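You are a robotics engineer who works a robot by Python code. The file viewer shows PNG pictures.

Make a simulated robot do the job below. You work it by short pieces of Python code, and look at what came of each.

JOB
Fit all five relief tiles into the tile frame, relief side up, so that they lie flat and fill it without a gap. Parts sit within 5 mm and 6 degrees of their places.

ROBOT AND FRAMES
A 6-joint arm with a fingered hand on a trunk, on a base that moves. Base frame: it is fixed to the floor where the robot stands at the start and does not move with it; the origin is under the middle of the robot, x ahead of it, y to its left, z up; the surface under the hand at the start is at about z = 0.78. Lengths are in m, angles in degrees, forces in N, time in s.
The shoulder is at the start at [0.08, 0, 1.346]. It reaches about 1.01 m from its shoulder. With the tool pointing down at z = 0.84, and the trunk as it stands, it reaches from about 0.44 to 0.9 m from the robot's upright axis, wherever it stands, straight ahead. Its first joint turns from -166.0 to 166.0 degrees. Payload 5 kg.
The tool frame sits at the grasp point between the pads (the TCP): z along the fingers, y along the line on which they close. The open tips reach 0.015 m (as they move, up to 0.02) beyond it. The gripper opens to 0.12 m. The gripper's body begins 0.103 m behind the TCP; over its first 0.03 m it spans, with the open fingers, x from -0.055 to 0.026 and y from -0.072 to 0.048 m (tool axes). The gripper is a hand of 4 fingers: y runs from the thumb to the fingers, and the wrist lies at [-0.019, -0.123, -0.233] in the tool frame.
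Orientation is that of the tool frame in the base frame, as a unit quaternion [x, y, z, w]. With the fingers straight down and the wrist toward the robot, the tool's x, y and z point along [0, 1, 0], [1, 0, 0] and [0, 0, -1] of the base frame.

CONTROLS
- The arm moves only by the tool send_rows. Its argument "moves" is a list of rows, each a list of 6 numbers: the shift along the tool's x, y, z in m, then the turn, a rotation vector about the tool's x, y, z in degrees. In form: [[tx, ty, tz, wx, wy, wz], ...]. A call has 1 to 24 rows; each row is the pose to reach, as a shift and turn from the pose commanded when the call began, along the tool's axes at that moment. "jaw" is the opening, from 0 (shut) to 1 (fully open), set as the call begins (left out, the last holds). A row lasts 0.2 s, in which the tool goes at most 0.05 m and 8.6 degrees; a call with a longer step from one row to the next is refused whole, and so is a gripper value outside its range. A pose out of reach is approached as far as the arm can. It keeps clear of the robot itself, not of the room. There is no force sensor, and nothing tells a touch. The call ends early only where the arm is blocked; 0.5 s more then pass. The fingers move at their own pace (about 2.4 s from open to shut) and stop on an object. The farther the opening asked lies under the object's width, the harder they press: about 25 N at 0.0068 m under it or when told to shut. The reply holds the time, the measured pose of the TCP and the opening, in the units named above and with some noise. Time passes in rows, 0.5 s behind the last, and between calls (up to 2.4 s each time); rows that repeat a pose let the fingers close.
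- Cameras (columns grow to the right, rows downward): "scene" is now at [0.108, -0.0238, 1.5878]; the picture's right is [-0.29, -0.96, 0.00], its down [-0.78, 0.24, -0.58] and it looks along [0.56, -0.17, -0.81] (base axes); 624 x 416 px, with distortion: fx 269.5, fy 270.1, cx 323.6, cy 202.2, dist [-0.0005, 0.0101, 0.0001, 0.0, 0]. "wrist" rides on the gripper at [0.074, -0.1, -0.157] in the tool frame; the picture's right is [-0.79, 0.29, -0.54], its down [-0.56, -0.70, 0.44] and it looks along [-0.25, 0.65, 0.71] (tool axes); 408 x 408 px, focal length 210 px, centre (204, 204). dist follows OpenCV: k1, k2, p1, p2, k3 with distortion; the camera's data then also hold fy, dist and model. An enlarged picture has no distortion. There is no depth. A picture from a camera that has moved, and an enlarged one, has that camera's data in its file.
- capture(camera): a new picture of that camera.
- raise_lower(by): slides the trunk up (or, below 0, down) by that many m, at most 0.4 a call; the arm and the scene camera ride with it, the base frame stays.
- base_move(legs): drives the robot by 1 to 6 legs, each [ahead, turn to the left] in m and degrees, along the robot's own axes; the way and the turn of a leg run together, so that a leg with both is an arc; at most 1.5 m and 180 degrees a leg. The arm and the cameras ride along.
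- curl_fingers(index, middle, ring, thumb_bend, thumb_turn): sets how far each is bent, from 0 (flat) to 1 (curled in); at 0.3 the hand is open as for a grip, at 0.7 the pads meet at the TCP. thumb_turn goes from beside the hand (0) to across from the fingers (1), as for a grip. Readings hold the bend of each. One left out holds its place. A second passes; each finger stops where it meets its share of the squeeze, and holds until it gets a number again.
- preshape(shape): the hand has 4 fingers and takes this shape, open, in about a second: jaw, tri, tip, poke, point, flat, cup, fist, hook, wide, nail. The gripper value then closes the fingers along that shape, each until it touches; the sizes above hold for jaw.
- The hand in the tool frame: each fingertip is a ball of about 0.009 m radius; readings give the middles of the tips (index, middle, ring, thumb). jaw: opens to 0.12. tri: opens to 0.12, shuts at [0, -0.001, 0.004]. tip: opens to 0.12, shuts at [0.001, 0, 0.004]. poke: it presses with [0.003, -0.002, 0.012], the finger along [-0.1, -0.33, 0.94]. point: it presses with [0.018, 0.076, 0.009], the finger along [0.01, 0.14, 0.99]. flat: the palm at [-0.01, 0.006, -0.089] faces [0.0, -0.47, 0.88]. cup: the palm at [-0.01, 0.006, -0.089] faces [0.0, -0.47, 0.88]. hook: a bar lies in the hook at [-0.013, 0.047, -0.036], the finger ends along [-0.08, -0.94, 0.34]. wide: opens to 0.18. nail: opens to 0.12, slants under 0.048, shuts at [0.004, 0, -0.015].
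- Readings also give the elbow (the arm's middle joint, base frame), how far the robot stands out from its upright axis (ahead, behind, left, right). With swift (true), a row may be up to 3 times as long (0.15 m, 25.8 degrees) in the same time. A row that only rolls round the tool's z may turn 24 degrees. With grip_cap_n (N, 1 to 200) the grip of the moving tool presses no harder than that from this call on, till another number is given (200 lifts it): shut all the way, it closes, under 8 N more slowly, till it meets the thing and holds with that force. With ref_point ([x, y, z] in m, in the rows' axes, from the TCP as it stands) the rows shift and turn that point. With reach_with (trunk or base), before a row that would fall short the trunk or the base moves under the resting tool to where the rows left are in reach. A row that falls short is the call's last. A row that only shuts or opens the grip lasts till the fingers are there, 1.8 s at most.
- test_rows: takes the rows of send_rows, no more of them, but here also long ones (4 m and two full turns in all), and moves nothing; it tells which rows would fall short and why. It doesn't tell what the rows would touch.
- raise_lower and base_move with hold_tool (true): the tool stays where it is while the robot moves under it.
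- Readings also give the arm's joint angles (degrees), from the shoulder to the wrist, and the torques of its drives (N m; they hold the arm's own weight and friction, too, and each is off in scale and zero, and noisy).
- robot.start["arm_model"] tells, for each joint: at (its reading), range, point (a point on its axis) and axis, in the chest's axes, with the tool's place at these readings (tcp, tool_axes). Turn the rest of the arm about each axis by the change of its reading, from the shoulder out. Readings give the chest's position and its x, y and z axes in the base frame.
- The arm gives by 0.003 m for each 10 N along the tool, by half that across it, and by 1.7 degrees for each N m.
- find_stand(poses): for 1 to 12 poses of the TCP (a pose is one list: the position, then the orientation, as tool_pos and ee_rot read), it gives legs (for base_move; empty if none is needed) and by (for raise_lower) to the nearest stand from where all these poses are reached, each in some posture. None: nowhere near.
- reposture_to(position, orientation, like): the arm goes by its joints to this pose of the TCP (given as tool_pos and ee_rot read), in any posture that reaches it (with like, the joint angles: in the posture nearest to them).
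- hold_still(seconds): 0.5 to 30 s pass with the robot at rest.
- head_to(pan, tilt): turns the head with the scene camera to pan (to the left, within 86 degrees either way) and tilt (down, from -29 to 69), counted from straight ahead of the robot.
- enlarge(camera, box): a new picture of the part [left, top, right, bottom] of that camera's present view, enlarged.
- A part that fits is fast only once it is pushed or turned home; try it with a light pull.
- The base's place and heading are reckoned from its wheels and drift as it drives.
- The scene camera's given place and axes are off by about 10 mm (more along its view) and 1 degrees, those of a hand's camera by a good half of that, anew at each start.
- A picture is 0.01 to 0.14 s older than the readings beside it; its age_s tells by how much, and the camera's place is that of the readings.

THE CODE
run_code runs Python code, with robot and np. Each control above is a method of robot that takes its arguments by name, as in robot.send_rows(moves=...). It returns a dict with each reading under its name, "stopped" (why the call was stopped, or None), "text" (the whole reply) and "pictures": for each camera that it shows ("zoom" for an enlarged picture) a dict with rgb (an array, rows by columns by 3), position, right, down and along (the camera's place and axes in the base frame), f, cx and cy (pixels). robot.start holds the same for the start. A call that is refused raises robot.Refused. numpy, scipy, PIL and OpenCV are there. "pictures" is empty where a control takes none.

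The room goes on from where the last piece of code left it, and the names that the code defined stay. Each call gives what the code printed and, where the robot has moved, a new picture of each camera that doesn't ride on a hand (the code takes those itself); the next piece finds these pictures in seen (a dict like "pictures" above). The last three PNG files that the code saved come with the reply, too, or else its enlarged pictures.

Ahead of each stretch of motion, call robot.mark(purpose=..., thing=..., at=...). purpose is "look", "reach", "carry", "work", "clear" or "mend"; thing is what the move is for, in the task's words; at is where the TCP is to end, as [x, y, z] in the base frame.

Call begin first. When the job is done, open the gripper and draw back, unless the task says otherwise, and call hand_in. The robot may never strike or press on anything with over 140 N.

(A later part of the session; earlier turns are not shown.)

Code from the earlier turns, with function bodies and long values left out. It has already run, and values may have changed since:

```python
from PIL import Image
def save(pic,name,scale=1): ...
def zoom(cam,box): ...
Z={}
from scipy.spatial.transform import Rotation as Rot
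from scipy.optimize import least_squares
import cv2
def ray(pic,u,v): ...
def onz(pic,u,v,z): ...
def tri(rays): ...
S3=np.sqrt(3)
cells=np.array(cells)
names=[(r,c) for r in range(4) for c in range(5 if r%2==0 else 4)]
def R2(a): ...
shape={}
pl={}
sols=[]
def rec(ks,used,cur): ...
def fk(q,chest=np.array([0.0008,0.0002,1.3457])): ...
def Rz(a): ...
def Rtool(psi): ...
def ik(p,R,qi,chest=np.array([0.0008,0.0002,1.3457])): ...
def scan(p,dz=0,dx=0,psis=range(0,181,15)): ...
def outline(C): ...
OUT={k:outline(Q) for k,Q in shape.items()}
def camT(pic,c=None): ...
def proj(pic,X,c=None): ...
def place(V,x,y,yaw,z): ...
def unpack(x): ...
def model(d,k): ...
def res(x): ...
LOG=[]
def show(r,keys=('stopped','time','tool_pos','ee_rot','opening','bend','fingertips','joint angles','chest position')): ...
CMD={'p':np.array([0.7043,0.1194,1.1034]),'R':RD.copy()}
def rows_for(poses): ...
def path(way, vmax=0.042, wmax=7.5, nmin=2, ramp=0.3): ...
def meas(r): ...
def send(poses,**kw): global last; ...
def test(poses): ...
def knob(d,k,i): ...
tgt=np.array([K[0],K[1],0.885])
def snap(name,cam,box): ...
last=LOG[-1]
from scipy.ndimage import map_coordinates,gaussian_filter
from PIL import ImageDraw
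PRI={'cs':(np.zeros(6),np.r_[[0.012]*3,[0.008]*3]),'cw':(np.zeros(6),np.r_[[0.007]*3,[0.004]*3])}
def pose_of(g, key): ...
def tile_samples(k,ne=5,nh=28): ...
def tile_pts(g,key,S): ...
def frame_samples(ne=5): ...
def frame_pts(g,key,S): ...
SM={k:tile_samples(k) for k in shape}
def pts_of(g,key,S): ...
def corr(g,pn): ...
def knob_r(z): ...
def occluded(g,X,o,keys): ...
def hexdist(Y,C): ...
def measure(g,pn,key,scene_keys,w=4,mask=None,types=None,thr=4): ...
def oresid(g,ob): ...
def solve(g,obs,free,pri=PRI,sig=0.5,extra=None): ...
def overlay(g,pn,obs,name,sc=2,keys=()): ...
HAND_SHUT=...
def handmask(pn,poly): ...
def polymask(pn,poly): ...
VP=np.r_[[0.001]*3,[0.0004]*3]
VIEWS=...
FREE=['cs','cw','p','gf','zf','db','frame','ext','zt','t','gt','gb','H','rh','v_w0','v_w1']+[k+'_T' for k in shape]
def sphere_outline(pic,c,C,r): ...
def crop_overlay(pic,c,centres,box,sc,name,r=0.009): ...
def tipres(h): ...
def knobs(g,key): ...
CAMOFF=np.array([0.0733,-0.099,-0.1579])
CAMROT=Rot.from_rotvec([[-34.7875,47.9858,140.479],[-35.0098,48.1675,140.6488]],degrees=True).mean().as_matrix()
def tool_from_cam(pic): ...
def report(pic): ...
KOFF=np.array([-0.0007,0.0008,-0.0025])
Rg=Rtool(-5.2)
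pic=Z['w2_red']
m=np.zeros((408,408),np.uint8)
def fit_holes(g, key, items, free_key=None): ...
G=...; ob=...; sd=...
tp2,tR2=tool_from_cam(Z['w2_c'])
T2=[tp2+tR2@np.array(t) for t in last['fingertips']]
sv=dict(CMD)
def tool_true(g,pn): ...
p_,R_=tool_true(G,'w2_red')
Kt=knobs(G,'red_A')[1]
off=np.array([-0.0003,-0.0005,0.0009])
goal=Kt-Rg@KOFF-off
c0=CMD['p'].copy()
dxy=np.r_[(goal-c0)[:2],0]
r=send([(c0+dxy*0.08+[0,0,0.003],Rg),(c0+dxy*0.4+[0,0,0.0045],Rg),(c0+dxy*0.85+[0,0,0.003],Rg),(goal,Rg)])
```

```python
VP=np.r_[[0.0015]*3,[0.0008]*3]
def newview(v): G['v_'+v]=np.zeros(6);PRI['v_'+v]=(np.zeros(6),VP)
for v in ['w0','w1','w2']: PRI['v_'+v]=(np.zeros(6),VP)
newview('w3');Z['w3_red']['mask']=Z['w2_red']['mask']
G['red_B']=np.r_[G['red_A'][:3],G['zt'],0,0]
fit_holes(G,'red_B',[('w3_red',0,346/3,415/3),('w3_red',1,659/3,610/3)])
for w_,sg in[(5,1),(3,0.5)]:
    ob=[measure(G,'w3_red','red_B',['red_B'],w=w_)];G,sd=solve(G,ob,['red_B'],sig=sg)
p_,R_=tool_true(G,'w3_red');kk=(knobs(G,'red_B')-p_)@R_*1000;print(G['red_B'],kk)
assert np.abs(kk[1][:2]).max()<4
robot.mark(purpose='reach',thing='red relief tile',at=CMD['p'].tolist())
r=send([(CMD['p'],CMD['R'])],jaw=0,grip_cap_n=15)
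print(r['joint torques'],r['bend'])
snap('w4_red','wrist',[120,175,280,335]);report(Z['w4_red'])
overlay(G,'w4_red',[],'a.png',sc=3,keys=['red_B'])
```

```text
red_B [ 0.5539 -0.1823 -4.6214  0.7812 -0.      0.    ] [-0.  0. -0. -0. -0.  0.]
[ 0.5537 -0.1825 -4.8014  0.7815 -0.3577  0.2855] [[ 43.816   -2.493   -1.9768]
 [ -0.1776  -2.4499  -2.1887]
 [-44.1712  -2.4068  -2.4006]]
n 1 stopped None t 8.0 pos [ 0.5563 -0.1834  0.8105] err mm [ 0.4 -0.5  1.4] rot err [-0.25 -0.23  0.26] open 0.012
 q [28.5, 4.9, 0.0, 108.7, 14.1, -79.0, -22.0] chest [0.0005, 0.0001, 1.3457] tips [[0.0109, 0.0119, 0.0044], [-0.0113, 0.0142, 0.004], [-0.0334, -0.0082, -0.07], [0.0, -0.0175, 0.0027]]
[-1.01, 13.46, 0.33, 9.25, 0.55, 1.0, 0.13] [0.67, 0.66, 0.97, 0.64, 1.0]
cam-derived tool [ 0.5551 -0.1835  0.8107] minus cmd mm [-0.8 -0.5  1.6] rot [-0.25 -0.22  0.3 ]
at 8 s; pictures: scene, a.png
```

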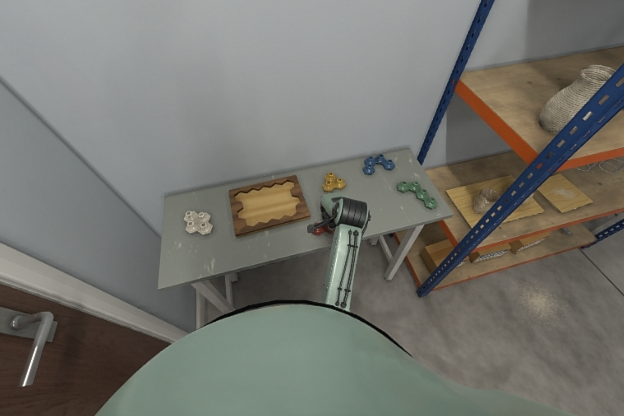

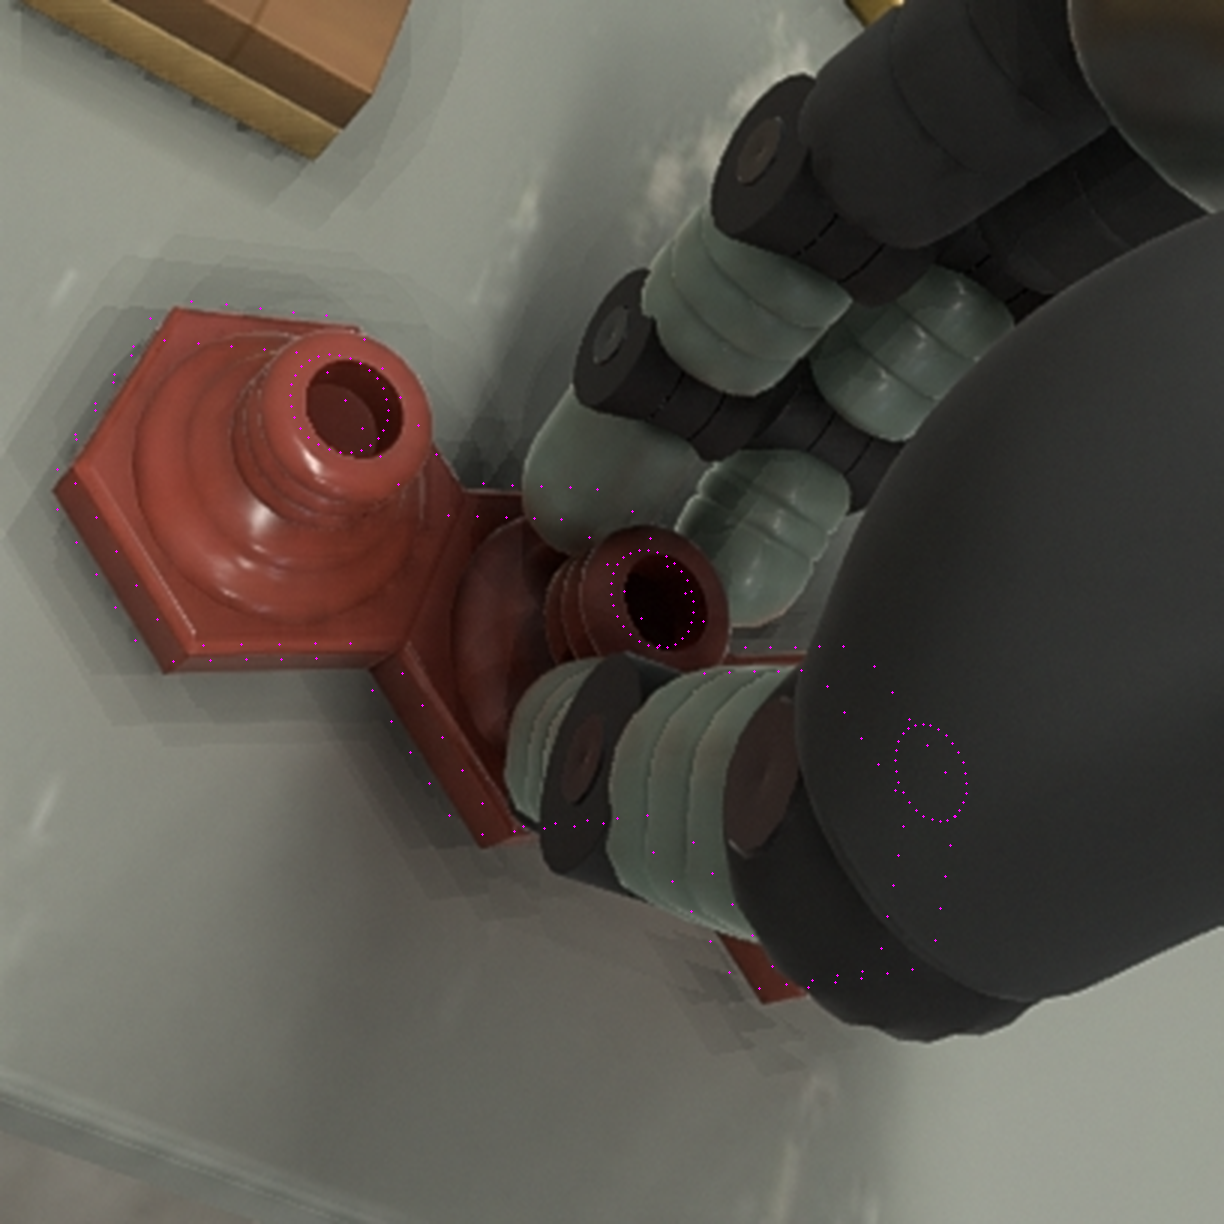

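```python
def onzc(pn,u,v,z):
    pic=Z[pn];R,o=camT(pic,corr(G,pn));d=R@[(u-pic['cx'])/pic['f'],(v-pic['cy'])/pic['f'],1];return o+d*(z-o[2])/d[2]
zt=G['zt'][0]
print('far edge',onzc('s_white',178/2,97/2,zt),onzc('s1_frame',0,187/2,zt),onzc('s1_frame',930/2,0,zt),onzc('s_bg',0,169/2,zt),onzc('s_bg',768/2,20/2,zt))
print('right edge',onzc('s_bg',1248/2,730/2,zt))
print('shelf corner',onzc('s_bg',950/2,287/2,0.3),onzc('s_bg',950/2,287/2,0.2))
snap('s3_right','scene',[380,0,624,300]);save(Z['s3_right'],'a.png',1.5)
print(Z['s3_right']['rgb'].shape)
print(LOG[-1]['stands out'])
```

```text
far edge [0.8498 0.3646 0.7815] [0.8483 0.1735 0.7815] [ 0.8472 -0.1294  0.7815] [ 0.8459 -0.3391  0.7815] [ 0.8422 -0.6302  0.7815]
right edge [ 0.5185 -0.6278  0.7815]
shelf corner [ 1.0679 -0.9947  0.3   ] [ 1.1428 -1.0705  0.2   ]
(414, 624, 3)
[0.619, 0.296, 0.338, 0.338]
at 8 s; pictures: a.png
```

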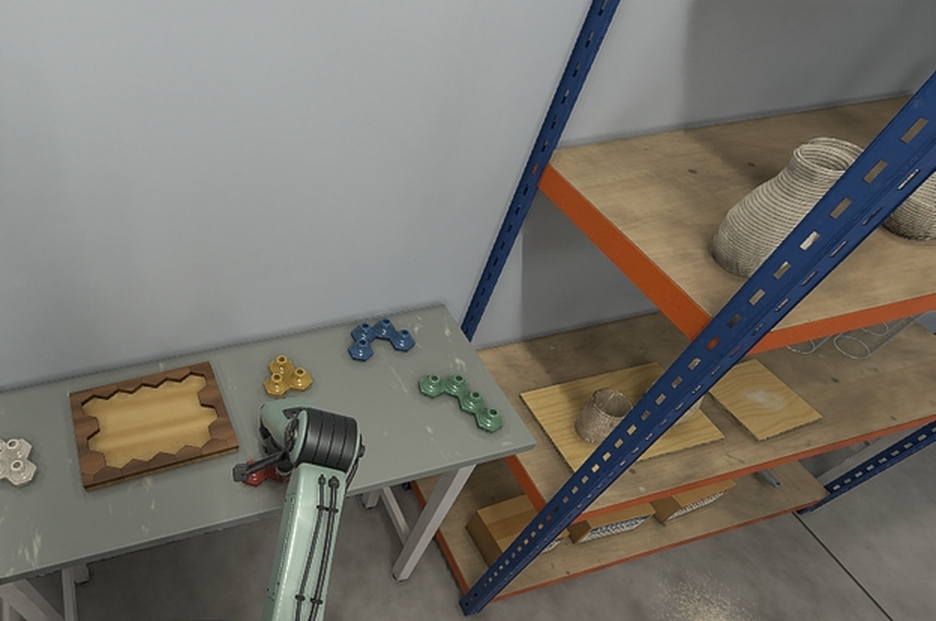

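```python
SOL=sols[0]
def target(k,rot):
    idx=[i for r_,i in pl[k][SOL[k]] if (r_-rot)%360==0][0]
    c=cells[list(idx)].mean(0)*G['p'][0];f=G['frame']
    return np.r_[R2(f[2])@c+f[:2],f[2]+rot]
for k in shape: print(k,[(r_,[names[j] for j in i]) for r_,i in pl[k][SOL[k]]])
TG={'red':target('red',0)};print(TG)
psi=-5.2+TG['red'][2]+4.8;Rp=Rtool(psi)
zg=CMD['p'][2];rise=G['zf'][0]-G['zt'][0]
hov=np.r_[TG['red'][:2]+[0.0008,0.0015],zg+rise+0.009]
c0=CMD['p'].copy()
ps=path([(c0+[0.002,0.001,0.028],Rg),(c0*0.55+hov*0.45+[0,0,0.04],Rtool((psi-5.2)/2)),(hov+[-0.012,-0.008,0.013],Rp),(hov,Rp)],vmax=0.035)
print(np.array([p for p,R in ps]))
test(ps)
robot.mark(purpose='carry',thing='red relief tile',at=[float(hov[0]),float(hov[1]),float(zg+0.0117)])
r=send(ps)
snap('w5_a','wrist',[120,175,280,335]);snap('w5_all','wrist',[0,100,308,408]);report(Z['w5_a'])
overlay(G,'w5_all',[],'a.png',sc=3,keys=['frame'])
snap('s5_frame','scene',[218,160,322,229]);save(Z['s5_frame'],'b.png',2)
```

```text
white [(-120, [(2, 4), (3, 3), (2, 3), (3, 2)]), (60, [(3, 2), (2, 3), (3, 3), (2, 4)])]
yellow [(-60, [(0, 1), (1, 0), (0, 0)]), (60, [(0, 0), (0, 1), (1, 0)]), (180, [(1, 0), (0, 0), (0, 1)])]
red [(0, [(0, 2), (0, 3), (0, 4)]), (180, [(0, 4), (0, 3), (0, 2)])]
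blue [(180, [(2, 2), (3, 1), (3, 0), (2, 0)])]
green [(60, [(2, 1), (1, 1), (1, 2), (1, 3)])]
{'red': array([ 0.7601, -0.0397,  1.8683])}
[[ 0.556  -0.1829  0.8159]
 [ 0.5577 -0.1821  0.8362]
 [ 0.5796 -0.1669  0.852 ]
 [ 0.6066 -0.1475  0.8588]
 [ 0.6341 -0.1278  0.8622]
 [ 0.6617 -0.1081  0.8626]
 [ 0.6893 -0.0883  0.8614]
 [ 0.7168 -0.0686  0.8587]
 [ 0.7429 -0.0503  0.854 ]
 [ 0.7572 -0.0406  0.8446]
 [ 0.7609 -0.0382  0.8395]]
every row is in reach
fingertips at the last pose, as now bent (base frame): [[0.773, -0.027, 0.836], [0.777, -0.049, 0.837], [0.754, -0.072, 0.911], [0.743, -0.039, 0.838]]
n 11 stopped None t 10.9 pos [ 0.7612 -0.0382  0.8397] err mm [ 0.3 -0.   0.2] rot err [0.08 0.08 0.15] open 0.0116
 q [6.2, 28.3, 0.0, 79.6, 4.8, -71.2, -7.7] chest [0.001, -0.0, 1.3457] tips [[0.0127, 0.0102, 0.0047], [-0.0099, 0.0145, 0.0052], [-0.0338, -0.005, -0.0781], [-0.0005, -0.0168, 0.0032]]
cam-derived tool [ 0.7608 -0.0381  0.8401] minus cmd mm [-0.2  0.1  0.6] rot [-0.07  0.11  0.02]
at 11 s; pictures: scene, a.png, b.png
```

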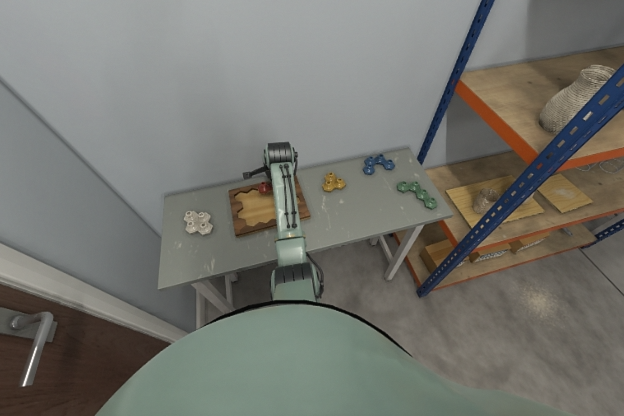

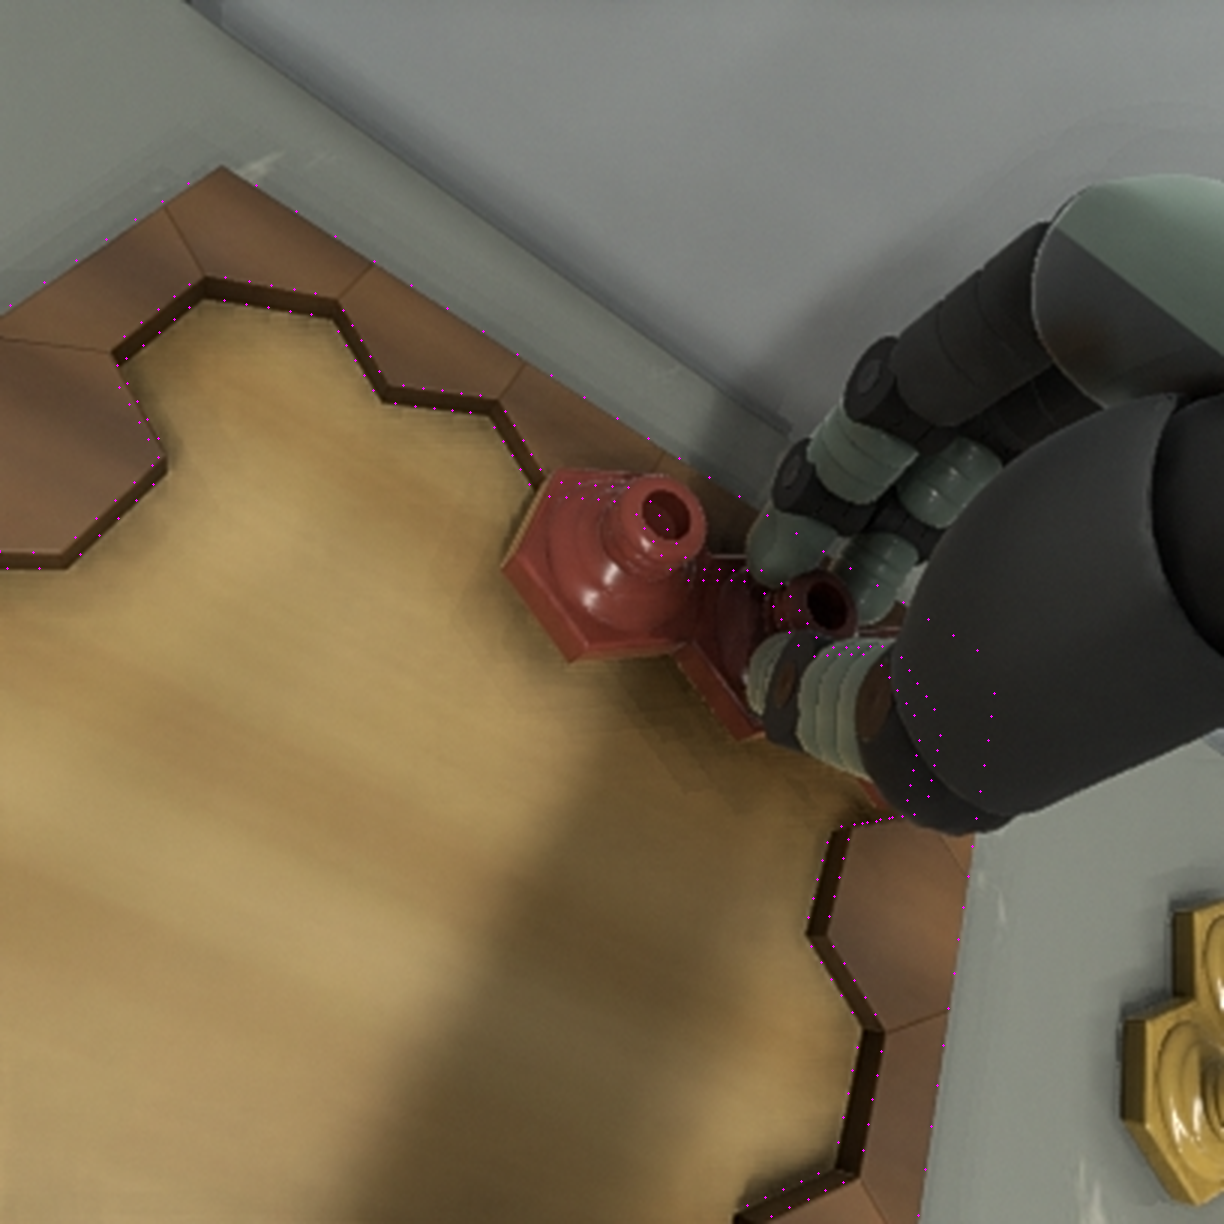

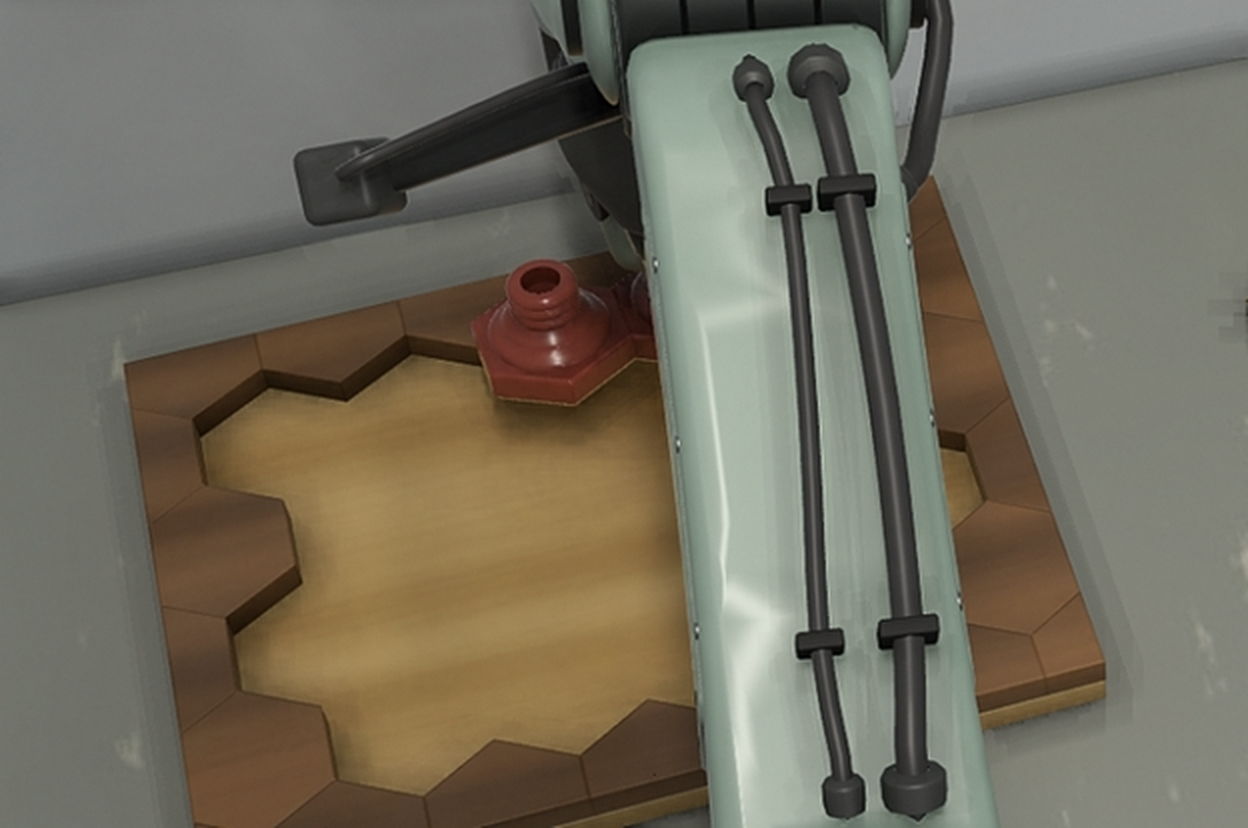

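```python
HAND_GRIP=np.array([(740,545),(760,495),(780,445),(845,370),(880,330),(1030,215),(1090,172),(1620,200),(1620,1080),(1490,980),(1300,690),(1015,835),(940,845),(860,795),(756,740),(736,680),(765,628),(860,634),(866,615),(850,585),(820,570),(795,580),(765,595)])/3.974+[0,100]
def hue_ok(ob,g):
    if ob is None: return None
    pic=Z[ob['pn']];key=ob['key'];X,T,N=pts_of(g,key,ob['S']);c=corr(g,ob['pn'])
    uv=proj(pic,X,c);k=key.split('_')[0]
    def col(P):
        ii=np.clip(P.astype(int),0,[pic['rgb'].shape[1]-1,pic['rgb'].shape[0]-1]);rgb=pic['sm'][ii[:,1],ii[:,0]]
        return cv2.cvtColor((rgb[None]/255).astype(np.float32),cv2.COLOR_RGB2HSV)[0]
    def isk(h):
        H_,S_,V_=h.T
        return {'frame':(H_>10)&(H_<50)&(S_>0.25),'red':((H_<18)|(H_>340))&(S_>0.3),'yellow':(H_>30)&(H_<60)&(S_>0.4),'blue':(H_>185)&(H_<240)&(S_>0.25),'green':(H_>85)&(H_<160)&(S_>0.24),'white':(S_<0.3)&(H_<75)&(V_>0.25)}[k]
    ok=isk(col(ob['m']+ob['n']*2.5))|isk(col(ob['m']-ob['n']*2.5))
    return dict(ob,S=ob['S'][ok],n=ob['n'][ok],m=ob['m'][ok])
def fit(pairs,free,keys,sched=((6,1.5),(4,0.8),(2.5,0.4)),types=None,extra=None):
    global G
    for w_,sg in sched:
        ob=[hue_ok(measure(G,pn,key,keys,w=w_,types=types),G) for pn,key in pairs]
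        G,sd=solve(G,ob,free,sig=sg,extra=extra)
    for o in ob:
        if o is not None and len(o['S']):
            r=oresid(G,o);print('  ',o['pn'],o['key'],len(r),np.median(np.abs(r)).round(2),(np.abs(r)<0.8).mean().round(2))
    for k in free: print(k,np.round(G[k],4).tolist(),'+-',np.round(sd[k],4).tolist())
    return ob
def side(ims,name):
    W=sum(i.width for i in ims);H_=max(i.height for i in ims);o=Image.new('RGB',(W,H_));x=0
    for i in ims:o.paste(i,(x,0));x+=i.width
    o.save(name)
newview('w5');newview('s5');PRI['v_s5']=(np.zeros(6),VP/2)
for pn in['w5_a','w5_all']: handmask(pn,HAND_GRIP)
polymask('s5_frame',[(530,0),(960,0),(920,200),(1005,828),(695,828),(640,275),(600,260)])
ob1=fit([('w5_all','frame'),('w5_a','frame'),('s5_frame','frame')],['v_w5','v_s5'],['frame'])
G['red_H']=np.r_[TG['red'],G['zf'][0]+0.009,0,0]
fit_holes(G,'red_H',[('w5_all',0,665/3,514/3),('w5_all',1,827/3,604/3),('s5_frame',0,541/2,279/2)])
ob=fit([('w5_a','red_H'),('s5_frame','red_H')],['red_H'],['red_H'],sched=((9,2),(6,1.5),(4,0.8),(2.5,0.4)))
side([overlay(G,'w5_a',ob+ob1,None,sc=2),overlay(G,'s5_frame',ob+ob1,None,sc=2)],'a.png')
```

```text
w5_all frame 140 0.11 0.97
   w5_a frame 40 0.12 0.85
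   s5_frame frame 147 0.07 0.95
v_w5 [0.002, -0.0, -0.0002, -0.0002, -0.0001, -0.0002] +- [0.001, 0.0011, 0.0005, 0.0003, 0.0002, 0.0001]
v_s5 [0.0, 0.0, -0.0, -0.0, -0.0001, -0.0] +- [0.0003, 0.0003, 0.0004, 0.0003, 0.0003, 0.0002]
red_H [ 0.7629 -0.0387  5.2608  0.8101  1.4962  0.1377] [ 0.7 -0.5  0.3  0.1 -0.3  1.   0.5  0. ]
   w5_a red_H 69 0.13 0.97
   s5_frame red_H 35 0.36 0.89
red_H [0.7588, -0.0381, 6.3777, 0.8108, 2.2438, 6.2555] +- [0.0001, 0.0001, 0.1216, 0.0001, 0.1458, 0.151]
at 11 s; pictures: none, as the robot has not moved
```

```python
snap('w5_b','wrist',[120,200,240,320]);handmask('w5_b',HAND_GRIP)
snap('s5_b','scene',[245,172,290,202])
m=np.zeros((414,624),np.uint8);pic=Z['s5_b'];src=Z['s5_frame']
poly=(np.array([(530,0),(960,0),(920,200),(1005,828),(695,828),(640,275),(600,260)])/2-[src['cx'],src['cy']])/src['f']*pic['f']+[pic['cx'],pic['cy']]
cv2.fillPoly(m,[poly.astype(np.int32)],1);pic['mask']=m>0
ob=fit([('w5_b','red_H'),('s5_frame','red_H')],['red_H'],['red_H'],sched=((6,1.5),(4,0.8),(2.5,0.4)))
overlay(G,'w5_b',ob,'a.png',sc=3,keys=['red_H']);overlay(G,'s5_b',ob,'b.png',sc=2,keys=['red_H'])
p_,R_=tool_true(G,'w5_b');print(p_,(p_-CMD['p'])*1000,(knobs(G,'red_H')-p_)@R_*1000)
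```

```text
w5_b red_H 69 0.16 0.99
   s5_frame red_H 35 0.44 0.89
red_H [0.7587, -0.0383, 6.2442, 0.8107, 2.0724, 6.4549] +- [0.0001, 0.0001, 0.0949, 0.0001, 0.1136, 0.1168]
[ 0.761  -0.0376  0.8402] [0.0223 0.5524 0.7046] [[ 42.0046  -2.2605  -3.4829]
 [ -1.7998   1.2122  -1.3376]
 [-45.6042   4.6848   0.8077]]
at 11 s; pictures: a.png, b.png
```

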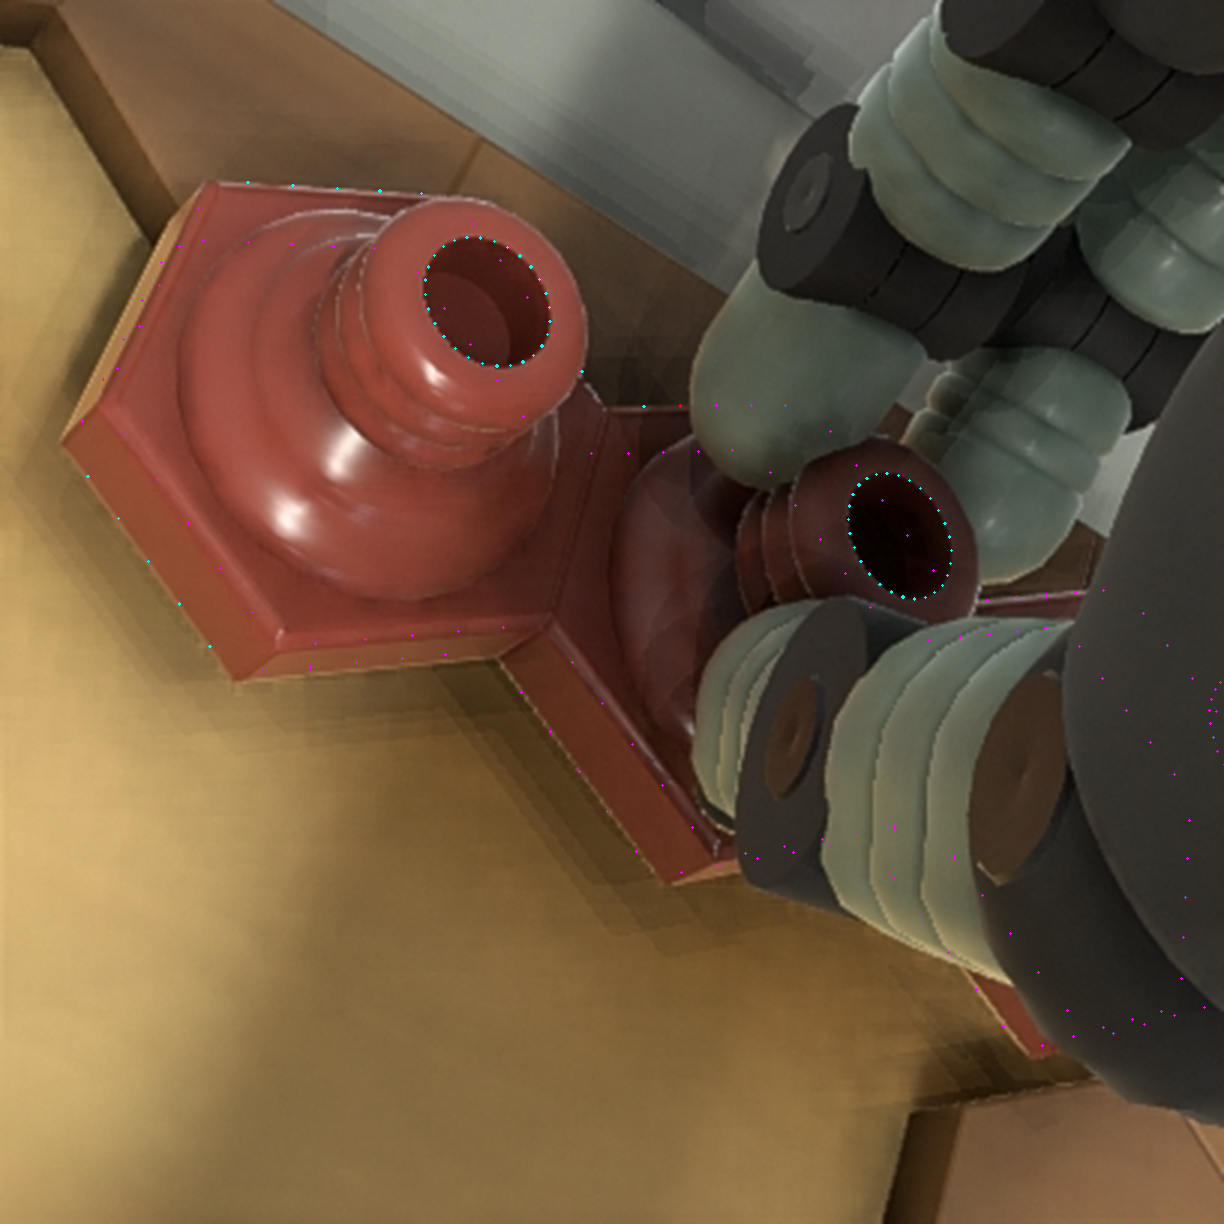

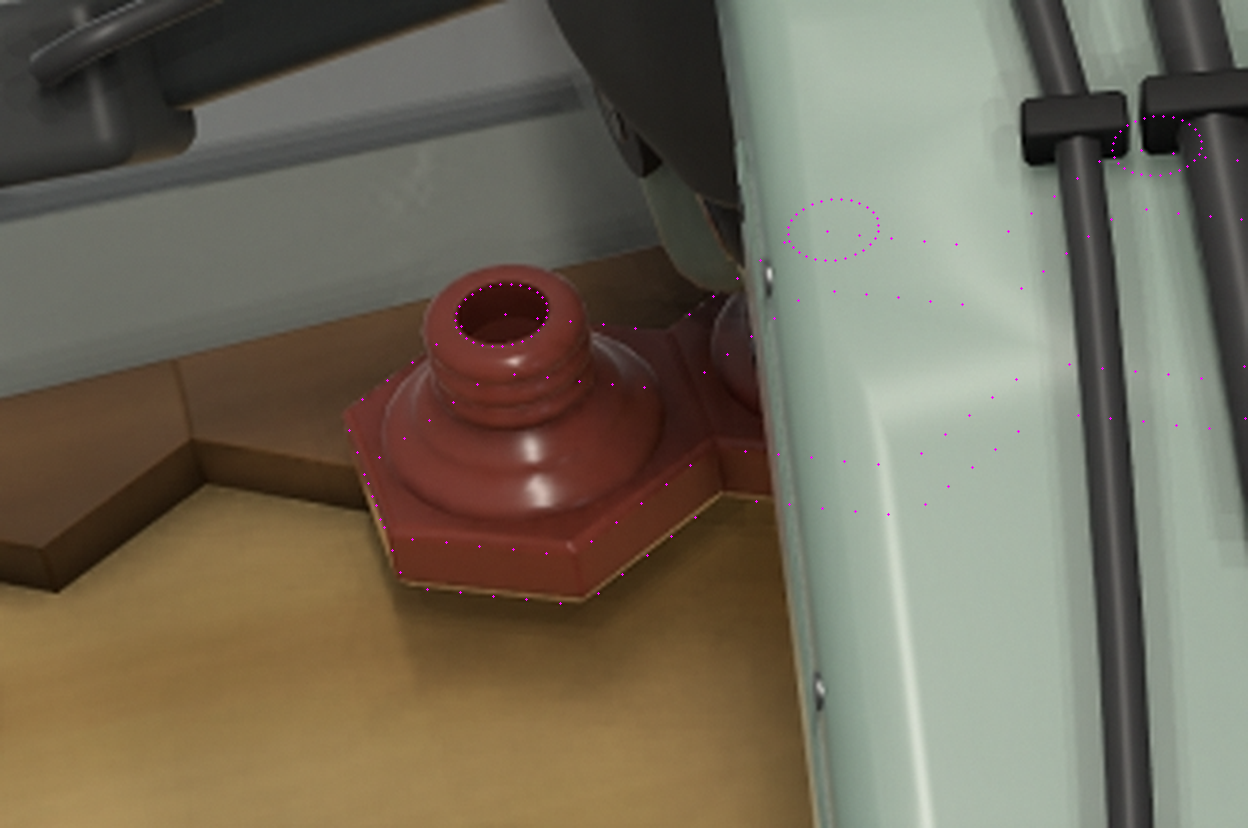

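```python
def edge_table(pn,key,keys,w=5):
    pic=Z[pn];c=corr(G,pn);S=SM[key.split('_')[0]];S=S[S[:,8]==0]
    X,T,N=pts_of(G,key,S);R,o=camT(pic,c);out=[]
    k=key.split('_')[0];Rk,ok_=pose_of(G,key)
    for i in range(2,len(S),5):
        vd=o-X[i];fc=(vd@N[i])/(vd@Rk[:,2])
        if occluded(G,X[i:i+1]+N[i]*0.001,o,keys)[0]: continue
        ds=np.arange(-0.003,0.012,0.0001)
        prof=0
        for a in np.linspace(-0.005,0.005,9):
            uv=proj(pic,X[i]+T[i]*a+N[i]*ds[:,None],c)
            prof=prof+np.stack([map_coordinates(pic['rgb'][...,ch].astype(float),[uv[:,1]-.5,uv[:,0]-.5],order=1,mode='nearest') for ch in range(3)],-1)/9
        ii=uv[30].astype(int)
        if not(0<=ii[0]<pic['rgb'].shape[1] and 0<=ii[1]<pic['rgb'].shape[0]): continue
        if pic.get('mask') is not None and pic['mask'][ii[1],ii[0]]: continue
        out.append((fc,prof,pn))
    return out
E=[]
for pn,key in[('w1_red','red_T'),('w2_red','red_A'),('w3_red','red_B'),('s_yr','red_T'),('s_yr','yellow_T'),('s_bg','green_T'),('s_bg','blue_T'),('w0_white','white_T')]: E+=edge_table(pn,key,[key])
E.sort(key=lambda e:e[0])
img=np.zeros((1300,900,3),np.uint8)
for fc,prof,pn in E:
    y=int((fc+0.4)*800)
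    if 0<=y<1290: img[y:y+10]=np.repeat(np.clip(prof*1.4,0,255),6,0)[None]
im=Image.fromarray(img);dr=ImageDraw.Draw(im)
for mm in range(-3,12): dr.line([(mm+3)*60,0,(mm+3)*60,1300],fill=(255,255,255) if mm==0 else (90,90,255));dr.text(((mm+3)*60+2,2),str(mm))
for fc in np.arange(-0.4,1.2,0.1): dr.text((860,(fc+0.4)*800),'%.1f'%fc)
im.save('a.png')
```

```text
at 11 s; pictures: a.png
```

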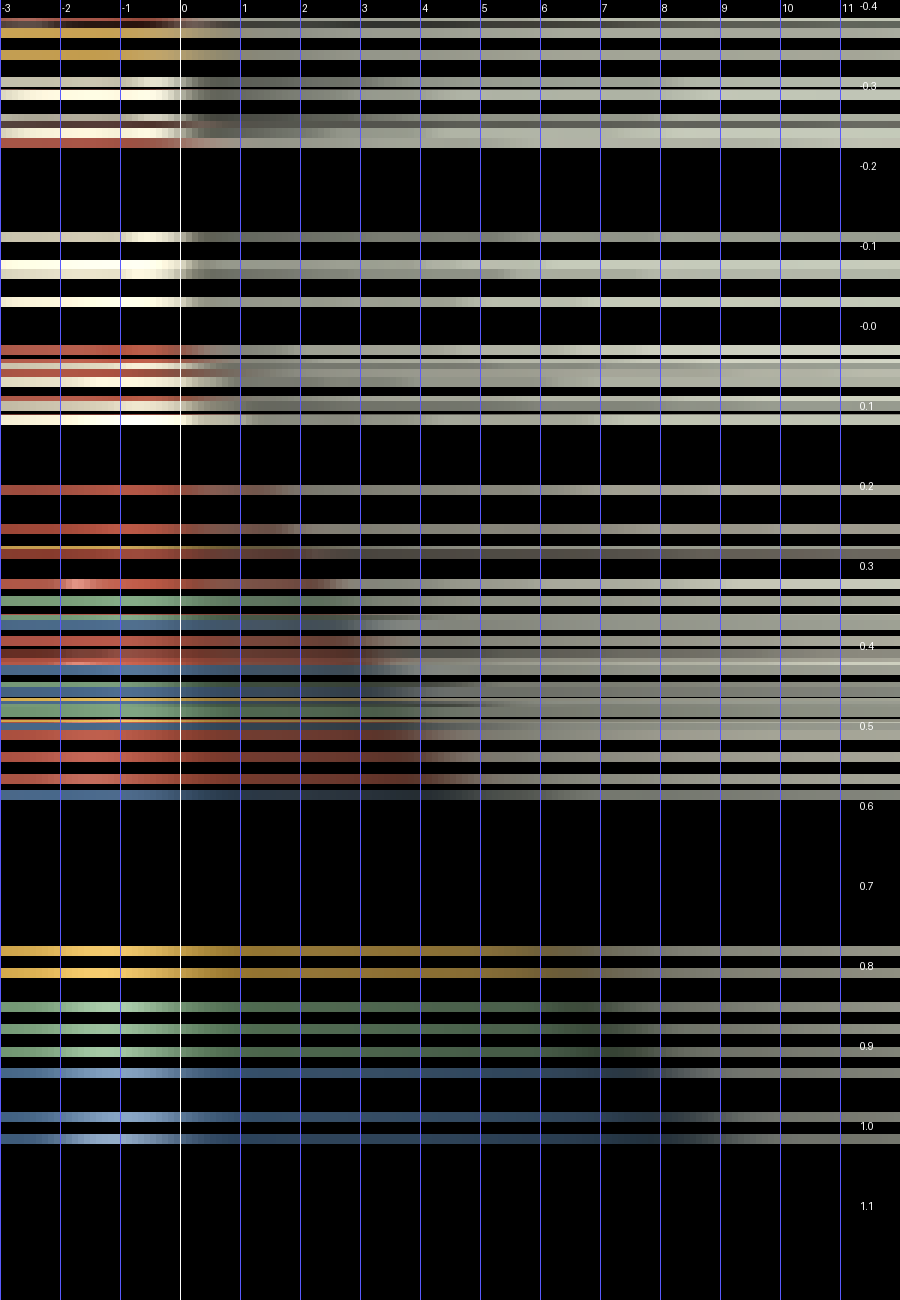

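```python
def tile_samples(k,ne=7,nh=28):
    V,O,N=OUT[k];S=[]
    for i in range(len(V)):
        j=(i+1)%len(V);T=(V[j]-V[i])*S3
        for f in np.linspace(.14,.86,ne):
            for ty in(0,1,4): S.append(np.r_[V[i]*(1-f)+V[j]*f,-N[i],T,N[i],ty])
    for c in shape[k]:
        for a in np.linspace(0,2*np.pi,nh,endpoint=False):
            n=np.array([np.cos(a),np.sin(a)]);S.append(np.r_[c,n,-n[1],n[0],n,2])
    return np.array(S)
G['gl']=np.array([0.00065]);G['zl']=np.array([0.0021]);G['gb']=np.array([0.0019])
def tile_pts(g,key,S):
    ty=S[:,8].astype(int)
    off=np.array([g['gt'][0],g['gb'][0],g['rh'][0],g['rc'][0],g['gl'][0]])[ty];z=np.array([g['t'][0],0,g['H'][0],g['t'][0],g['zl'][0]])[ty]
    L=np.c_[S[:,:2]*g['p'][0]+S[:,2:4]*off[:,None],z];R,o=pose_of(g,key)
    return L@R.T+o,np.c_[S[:,4:6],0*z]@R.T,np.c_[S[:,6:8],0*z]@R.T
for k in shape: SM[k]=tile_samples(k)
def knob_r(z): return np.interp(z,[0.010,0.013,0.016,0.019,0.029,0.031],[0.0182,0.016,0.013,0.0103,0.0103,0.009])
def measure(g,pn,key,scene_keys,w=4,mask=None,types=None,thr=3):
    pic=Z[pn];c=corr(g,pn);S=SM[key.split('_')[0]];X,T,N=pts_of(g,key,S);R,o=camT(pic,c)
    vd=o-X;dist=np.linalg.norm(vd,axis=1);vd/=dist[:,None];fc=(vd*N).sum(1);ty=S[:,8]
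    if key.startswith('frame'): ok=np.where(ty==1,fc>0.2,np.where(ty==0,(fc<0)|(fc>0.2),fc<0))
    else:
        ft=fc/(vd@pose_of(g,key)[0][:,2])
        ok=np.select([ty==0,ty==1,ty==4],[ft<-0.02,ft>0.8,(ft>0.05)&(ft<0.62)],True)
    if types is not None: ok&=np.isin(ty,types)
    ok&=~occluded(g,X+N*0.0006*((ty==1)|(ty==4))[:,None],o,scene_keys);ok&=((X-o)@R)[:,2]>0.03
    uv=proj(pic,X,c);tt=proj(pic,X+T*1e-4,c)-uv;tt/=np.linalg.norm(tt,axis=1)[:,None];n=np.c_[-tt[:,1],tt[:,0]]
    Hh,Ww=pic['rgb'].shape[:2];ok&=(uv[:,0]>w+3)&(uv[:,0]<Ww-w-3)&(uv[:,1]>w+3)&(uv[:,1]<Hh-w-3)
    m=pic.get('mask') if mask is None else mask
    if m is not None:
        ii=np.clip(uv.astype(int),0,[Ww-1,Hh-1]);ok&=~m[ii[:,1],ii[:,0]]
    if 'sm' not in pic: pic['sm']=gaussian_filter(pic['rgb'].astype(float),(0.6,0.6,0))
    idx=np.where(ok)[0]
    if len(idx)==0: return None
    s_=np.arange(-w-1,w+1.01,0.25);prof=0
    for a in(-1,0,1):
        Pp=uv[idx,None]+n[idx,None]*s_[None,:,None]+tt[idx,None]*a
        prof=prof+np.stack([map_coordinates(pic['sm'][...,ch],[Pp[...,1]-.5,Pp[...,0]-.5],order=1,mode='nearest') for ch in range(3)],-1)/3
    gr=np.linalg.norm(prof[:,4:]-prof[:,:-4],axis=2);ss=s_[2:-2]
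    sc=gr*np.exp(-0.5*(ss/(w*0.9))**2);j=np.clip(sc.argmax(1),2,len(ss)-3);ar=np.arange(len(j))
    for _ in range(3):
        j=np.clip(j+(gr[ar,j+1]>gr[ar,j]).astype(int)-(gr[ar,j-1]>gr[ar,j]).astype(int),2,len(ss)-3)
    a,b,cc=gr[ar,j-2],gr[ar,j],gr[ar,j+2];off=ss[j]+0.5*np.clip(0.5*(a-cc)/np.minimum(a-2*b+cc,-1e-6),-1,1)
    good=(b>thr)&(np.abs(off)<w);idx=idx[good]
    return dict(pn=pn,key=key,S=S[idx],n=n[idx],m=uv[idx]+n[idx]*off[good,None])
G['red_Ta']=G['red_A'][:3].copy();G['red_Tb']=G['red_B'][:3].copy()
VIEWS2=VIEWS+[('w2_frame','frame'),('w2_red','red_Ta'),('s2_red','red_Ta'),('w3_red','red_Tb'),('w5_all','frame'),('s5_frame','frame')]
FREE2=FREE+['gl','zl','v_w2','v_w5','red_Ta','red_Tb']
G['v_s5'][:]=0
for w_,sg in[(3,0.5),(2.5,0.4)]:
    OBS=[measure(G,pn,key,[key],w=w_) for pn,key in VIEWS2]
    G,SD=solve(G,OBS,FREE2,sig=sg,extra=tipres)
for o in OBS:
    r=oresid(G,o);print(o['pn'],o['key'],len(r),np.median(np.abs(r)).round(2),(np.abs(r)<0.8).mean().round(2))
for k in FREE2:print(k,np.round(G[k],5).tolist(),np.round(SD[k],5).tolist())
G['red_H'][5]=8
ob=fit([('w5_b','red_H'),('s5_frame','red_H'),('w5_a','red_H')],['red_H'],['red_H'],sched=((7,2),(6,1.5),(4,0.8),(2.5,0.4)))
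side([overlay(G,'w5_b',ob,None,sc=2),overlay(G,'s5_b',ob,None,sc=2,keys=['red_H'])],'a.png')
overlay(G,'w5_b',ob,'b.png',sc=3)
```

```text
s1_frame frame 250 0.08 1.0
w0_frame frame 166 0.14 0.95
w1_frame frame 246 0.1 1.0
w0_white white_T 207 0.14 0.91
s_white white_T 168 0.12 0.89
s_yr red_T 175 0.09 0.98
s_yr yellow_T 140 0.17 0.98
s_bg blue_T 217 0.08 0.94
s_bg green_T 212 0.12 0.9
w1_red red_T 117 0.16 0.91
w1_green green_T 178 0.14 0.83
w0_yb yellow_T 138 0.21 0.91
w0_yb blue_T 205 0.24 0.97
w2_frame frame 203 0.07 0.99
w2_red red_Ta 90 0.1 0.92
s2_red red_Ta 32 0.06 1.0
w3_red red_Tb 103 0.12 0.91
w5_all frame 154 0.1 0.91
s5_frame frame 152 0.1 0.93
cs [0.00805, 0.00079, -0.01677, -0.00116, 0.00449, 0.00265] [0.00038, 0.00117, 0.00156, 0.00129, 0.00064, 0.00131]
cw [0.00345, 0.00075, 0.0068, -0.00075, -0.00308, 0.00368] [0.00128, 0.00119, 0.00154, 0.00057, 0.00059, 0.00129]
p [0.04402] [7e-05]
gf [0.00054] [3e-05]
zf [0.80258] [0.00112]
db [0.00964] [4e-05]
frame [0.70162, 0.00242, 1.81616] [0.00095, 0.00047, 0.1106]
ext [0.09808, -0.0981, 0.12807, -0.12801] [0.00016, 0.00017, 0.0002, 0.0002]
zt [0.78078] [0.00115]
t [0.01047] [0.00014]
gt [0.00067] [2e-05]
gb [0.0022] [0.00015]
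H [0.03156] [0.00014]
rh [0.00587] [1e-05]
v_w0 [-0.00183, 0.00117, -0.00035, -0.0001, -0.00017, -2e-05] [0.00085, 0.00081, 0.00076, 0.00041, 0.00057, 0.00055]
v_w1 [-0.00017, -0.0007, 0.00017, -1e-05, 0.00053, -0.0004] [0.00079, 0.0008, 0.00074, 0.00044, 0.0004, 0.00036]
white_T [0.69145, 0.2462, -22.72293] [0.00102, 0.00048, 0.11202]
yellow_T [0.73644, -0.25101, 1.49359] [0.00112, 0.00071, 0.1271]
red_T [0.54717, -0.17607, -5.08604] [0.00096, 0.00073, 0.1137]
blue_T [0.78162, -0.45408, 0.89541] [0.00139, 0.00098, 0.1164]
green_T [0.60285, -0.54182, -15.98319] [0.00142, 0.00116, 0.11521]
gl [0.00096] [4e-05]
zl [0.0019] [0.00016]
v_w2 [2e-05, 7e-05, -0.0003, -3e-05, -0.00053, 0.00092] [0.00083, 0.00084, 0.00076, 0.00042, 0.00042, 0.00036]
v_w5 [0.00088, -0.00055, -0.00014, -4e-05, 0.00019, -0.00017] [0.00111, 0.00123, 0.00086, 0.00045, 0.00045, 0.00035]
red_Ta [0.55628, -0.18428, -5.11103] [0.00097, 0.00073, 0.13144]
red_Tb [0.55426, -0.18214, -4.59417] [0.001, 0.00071, 0.13447]
   w5_b red_H 74 0.12 0.99
   s5_frame red_H 46 0.33 0.93
   w5_a red_H 73 0.13 0.99
red_H [0.7587, -0.0382, 6.3802, 0.8101, 2.3, 6.4127] +- [0.0001, 0.0001, 0.0599, 0.0001, 0.0782, 0.082]
at 11 s; pictures: b.png
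```

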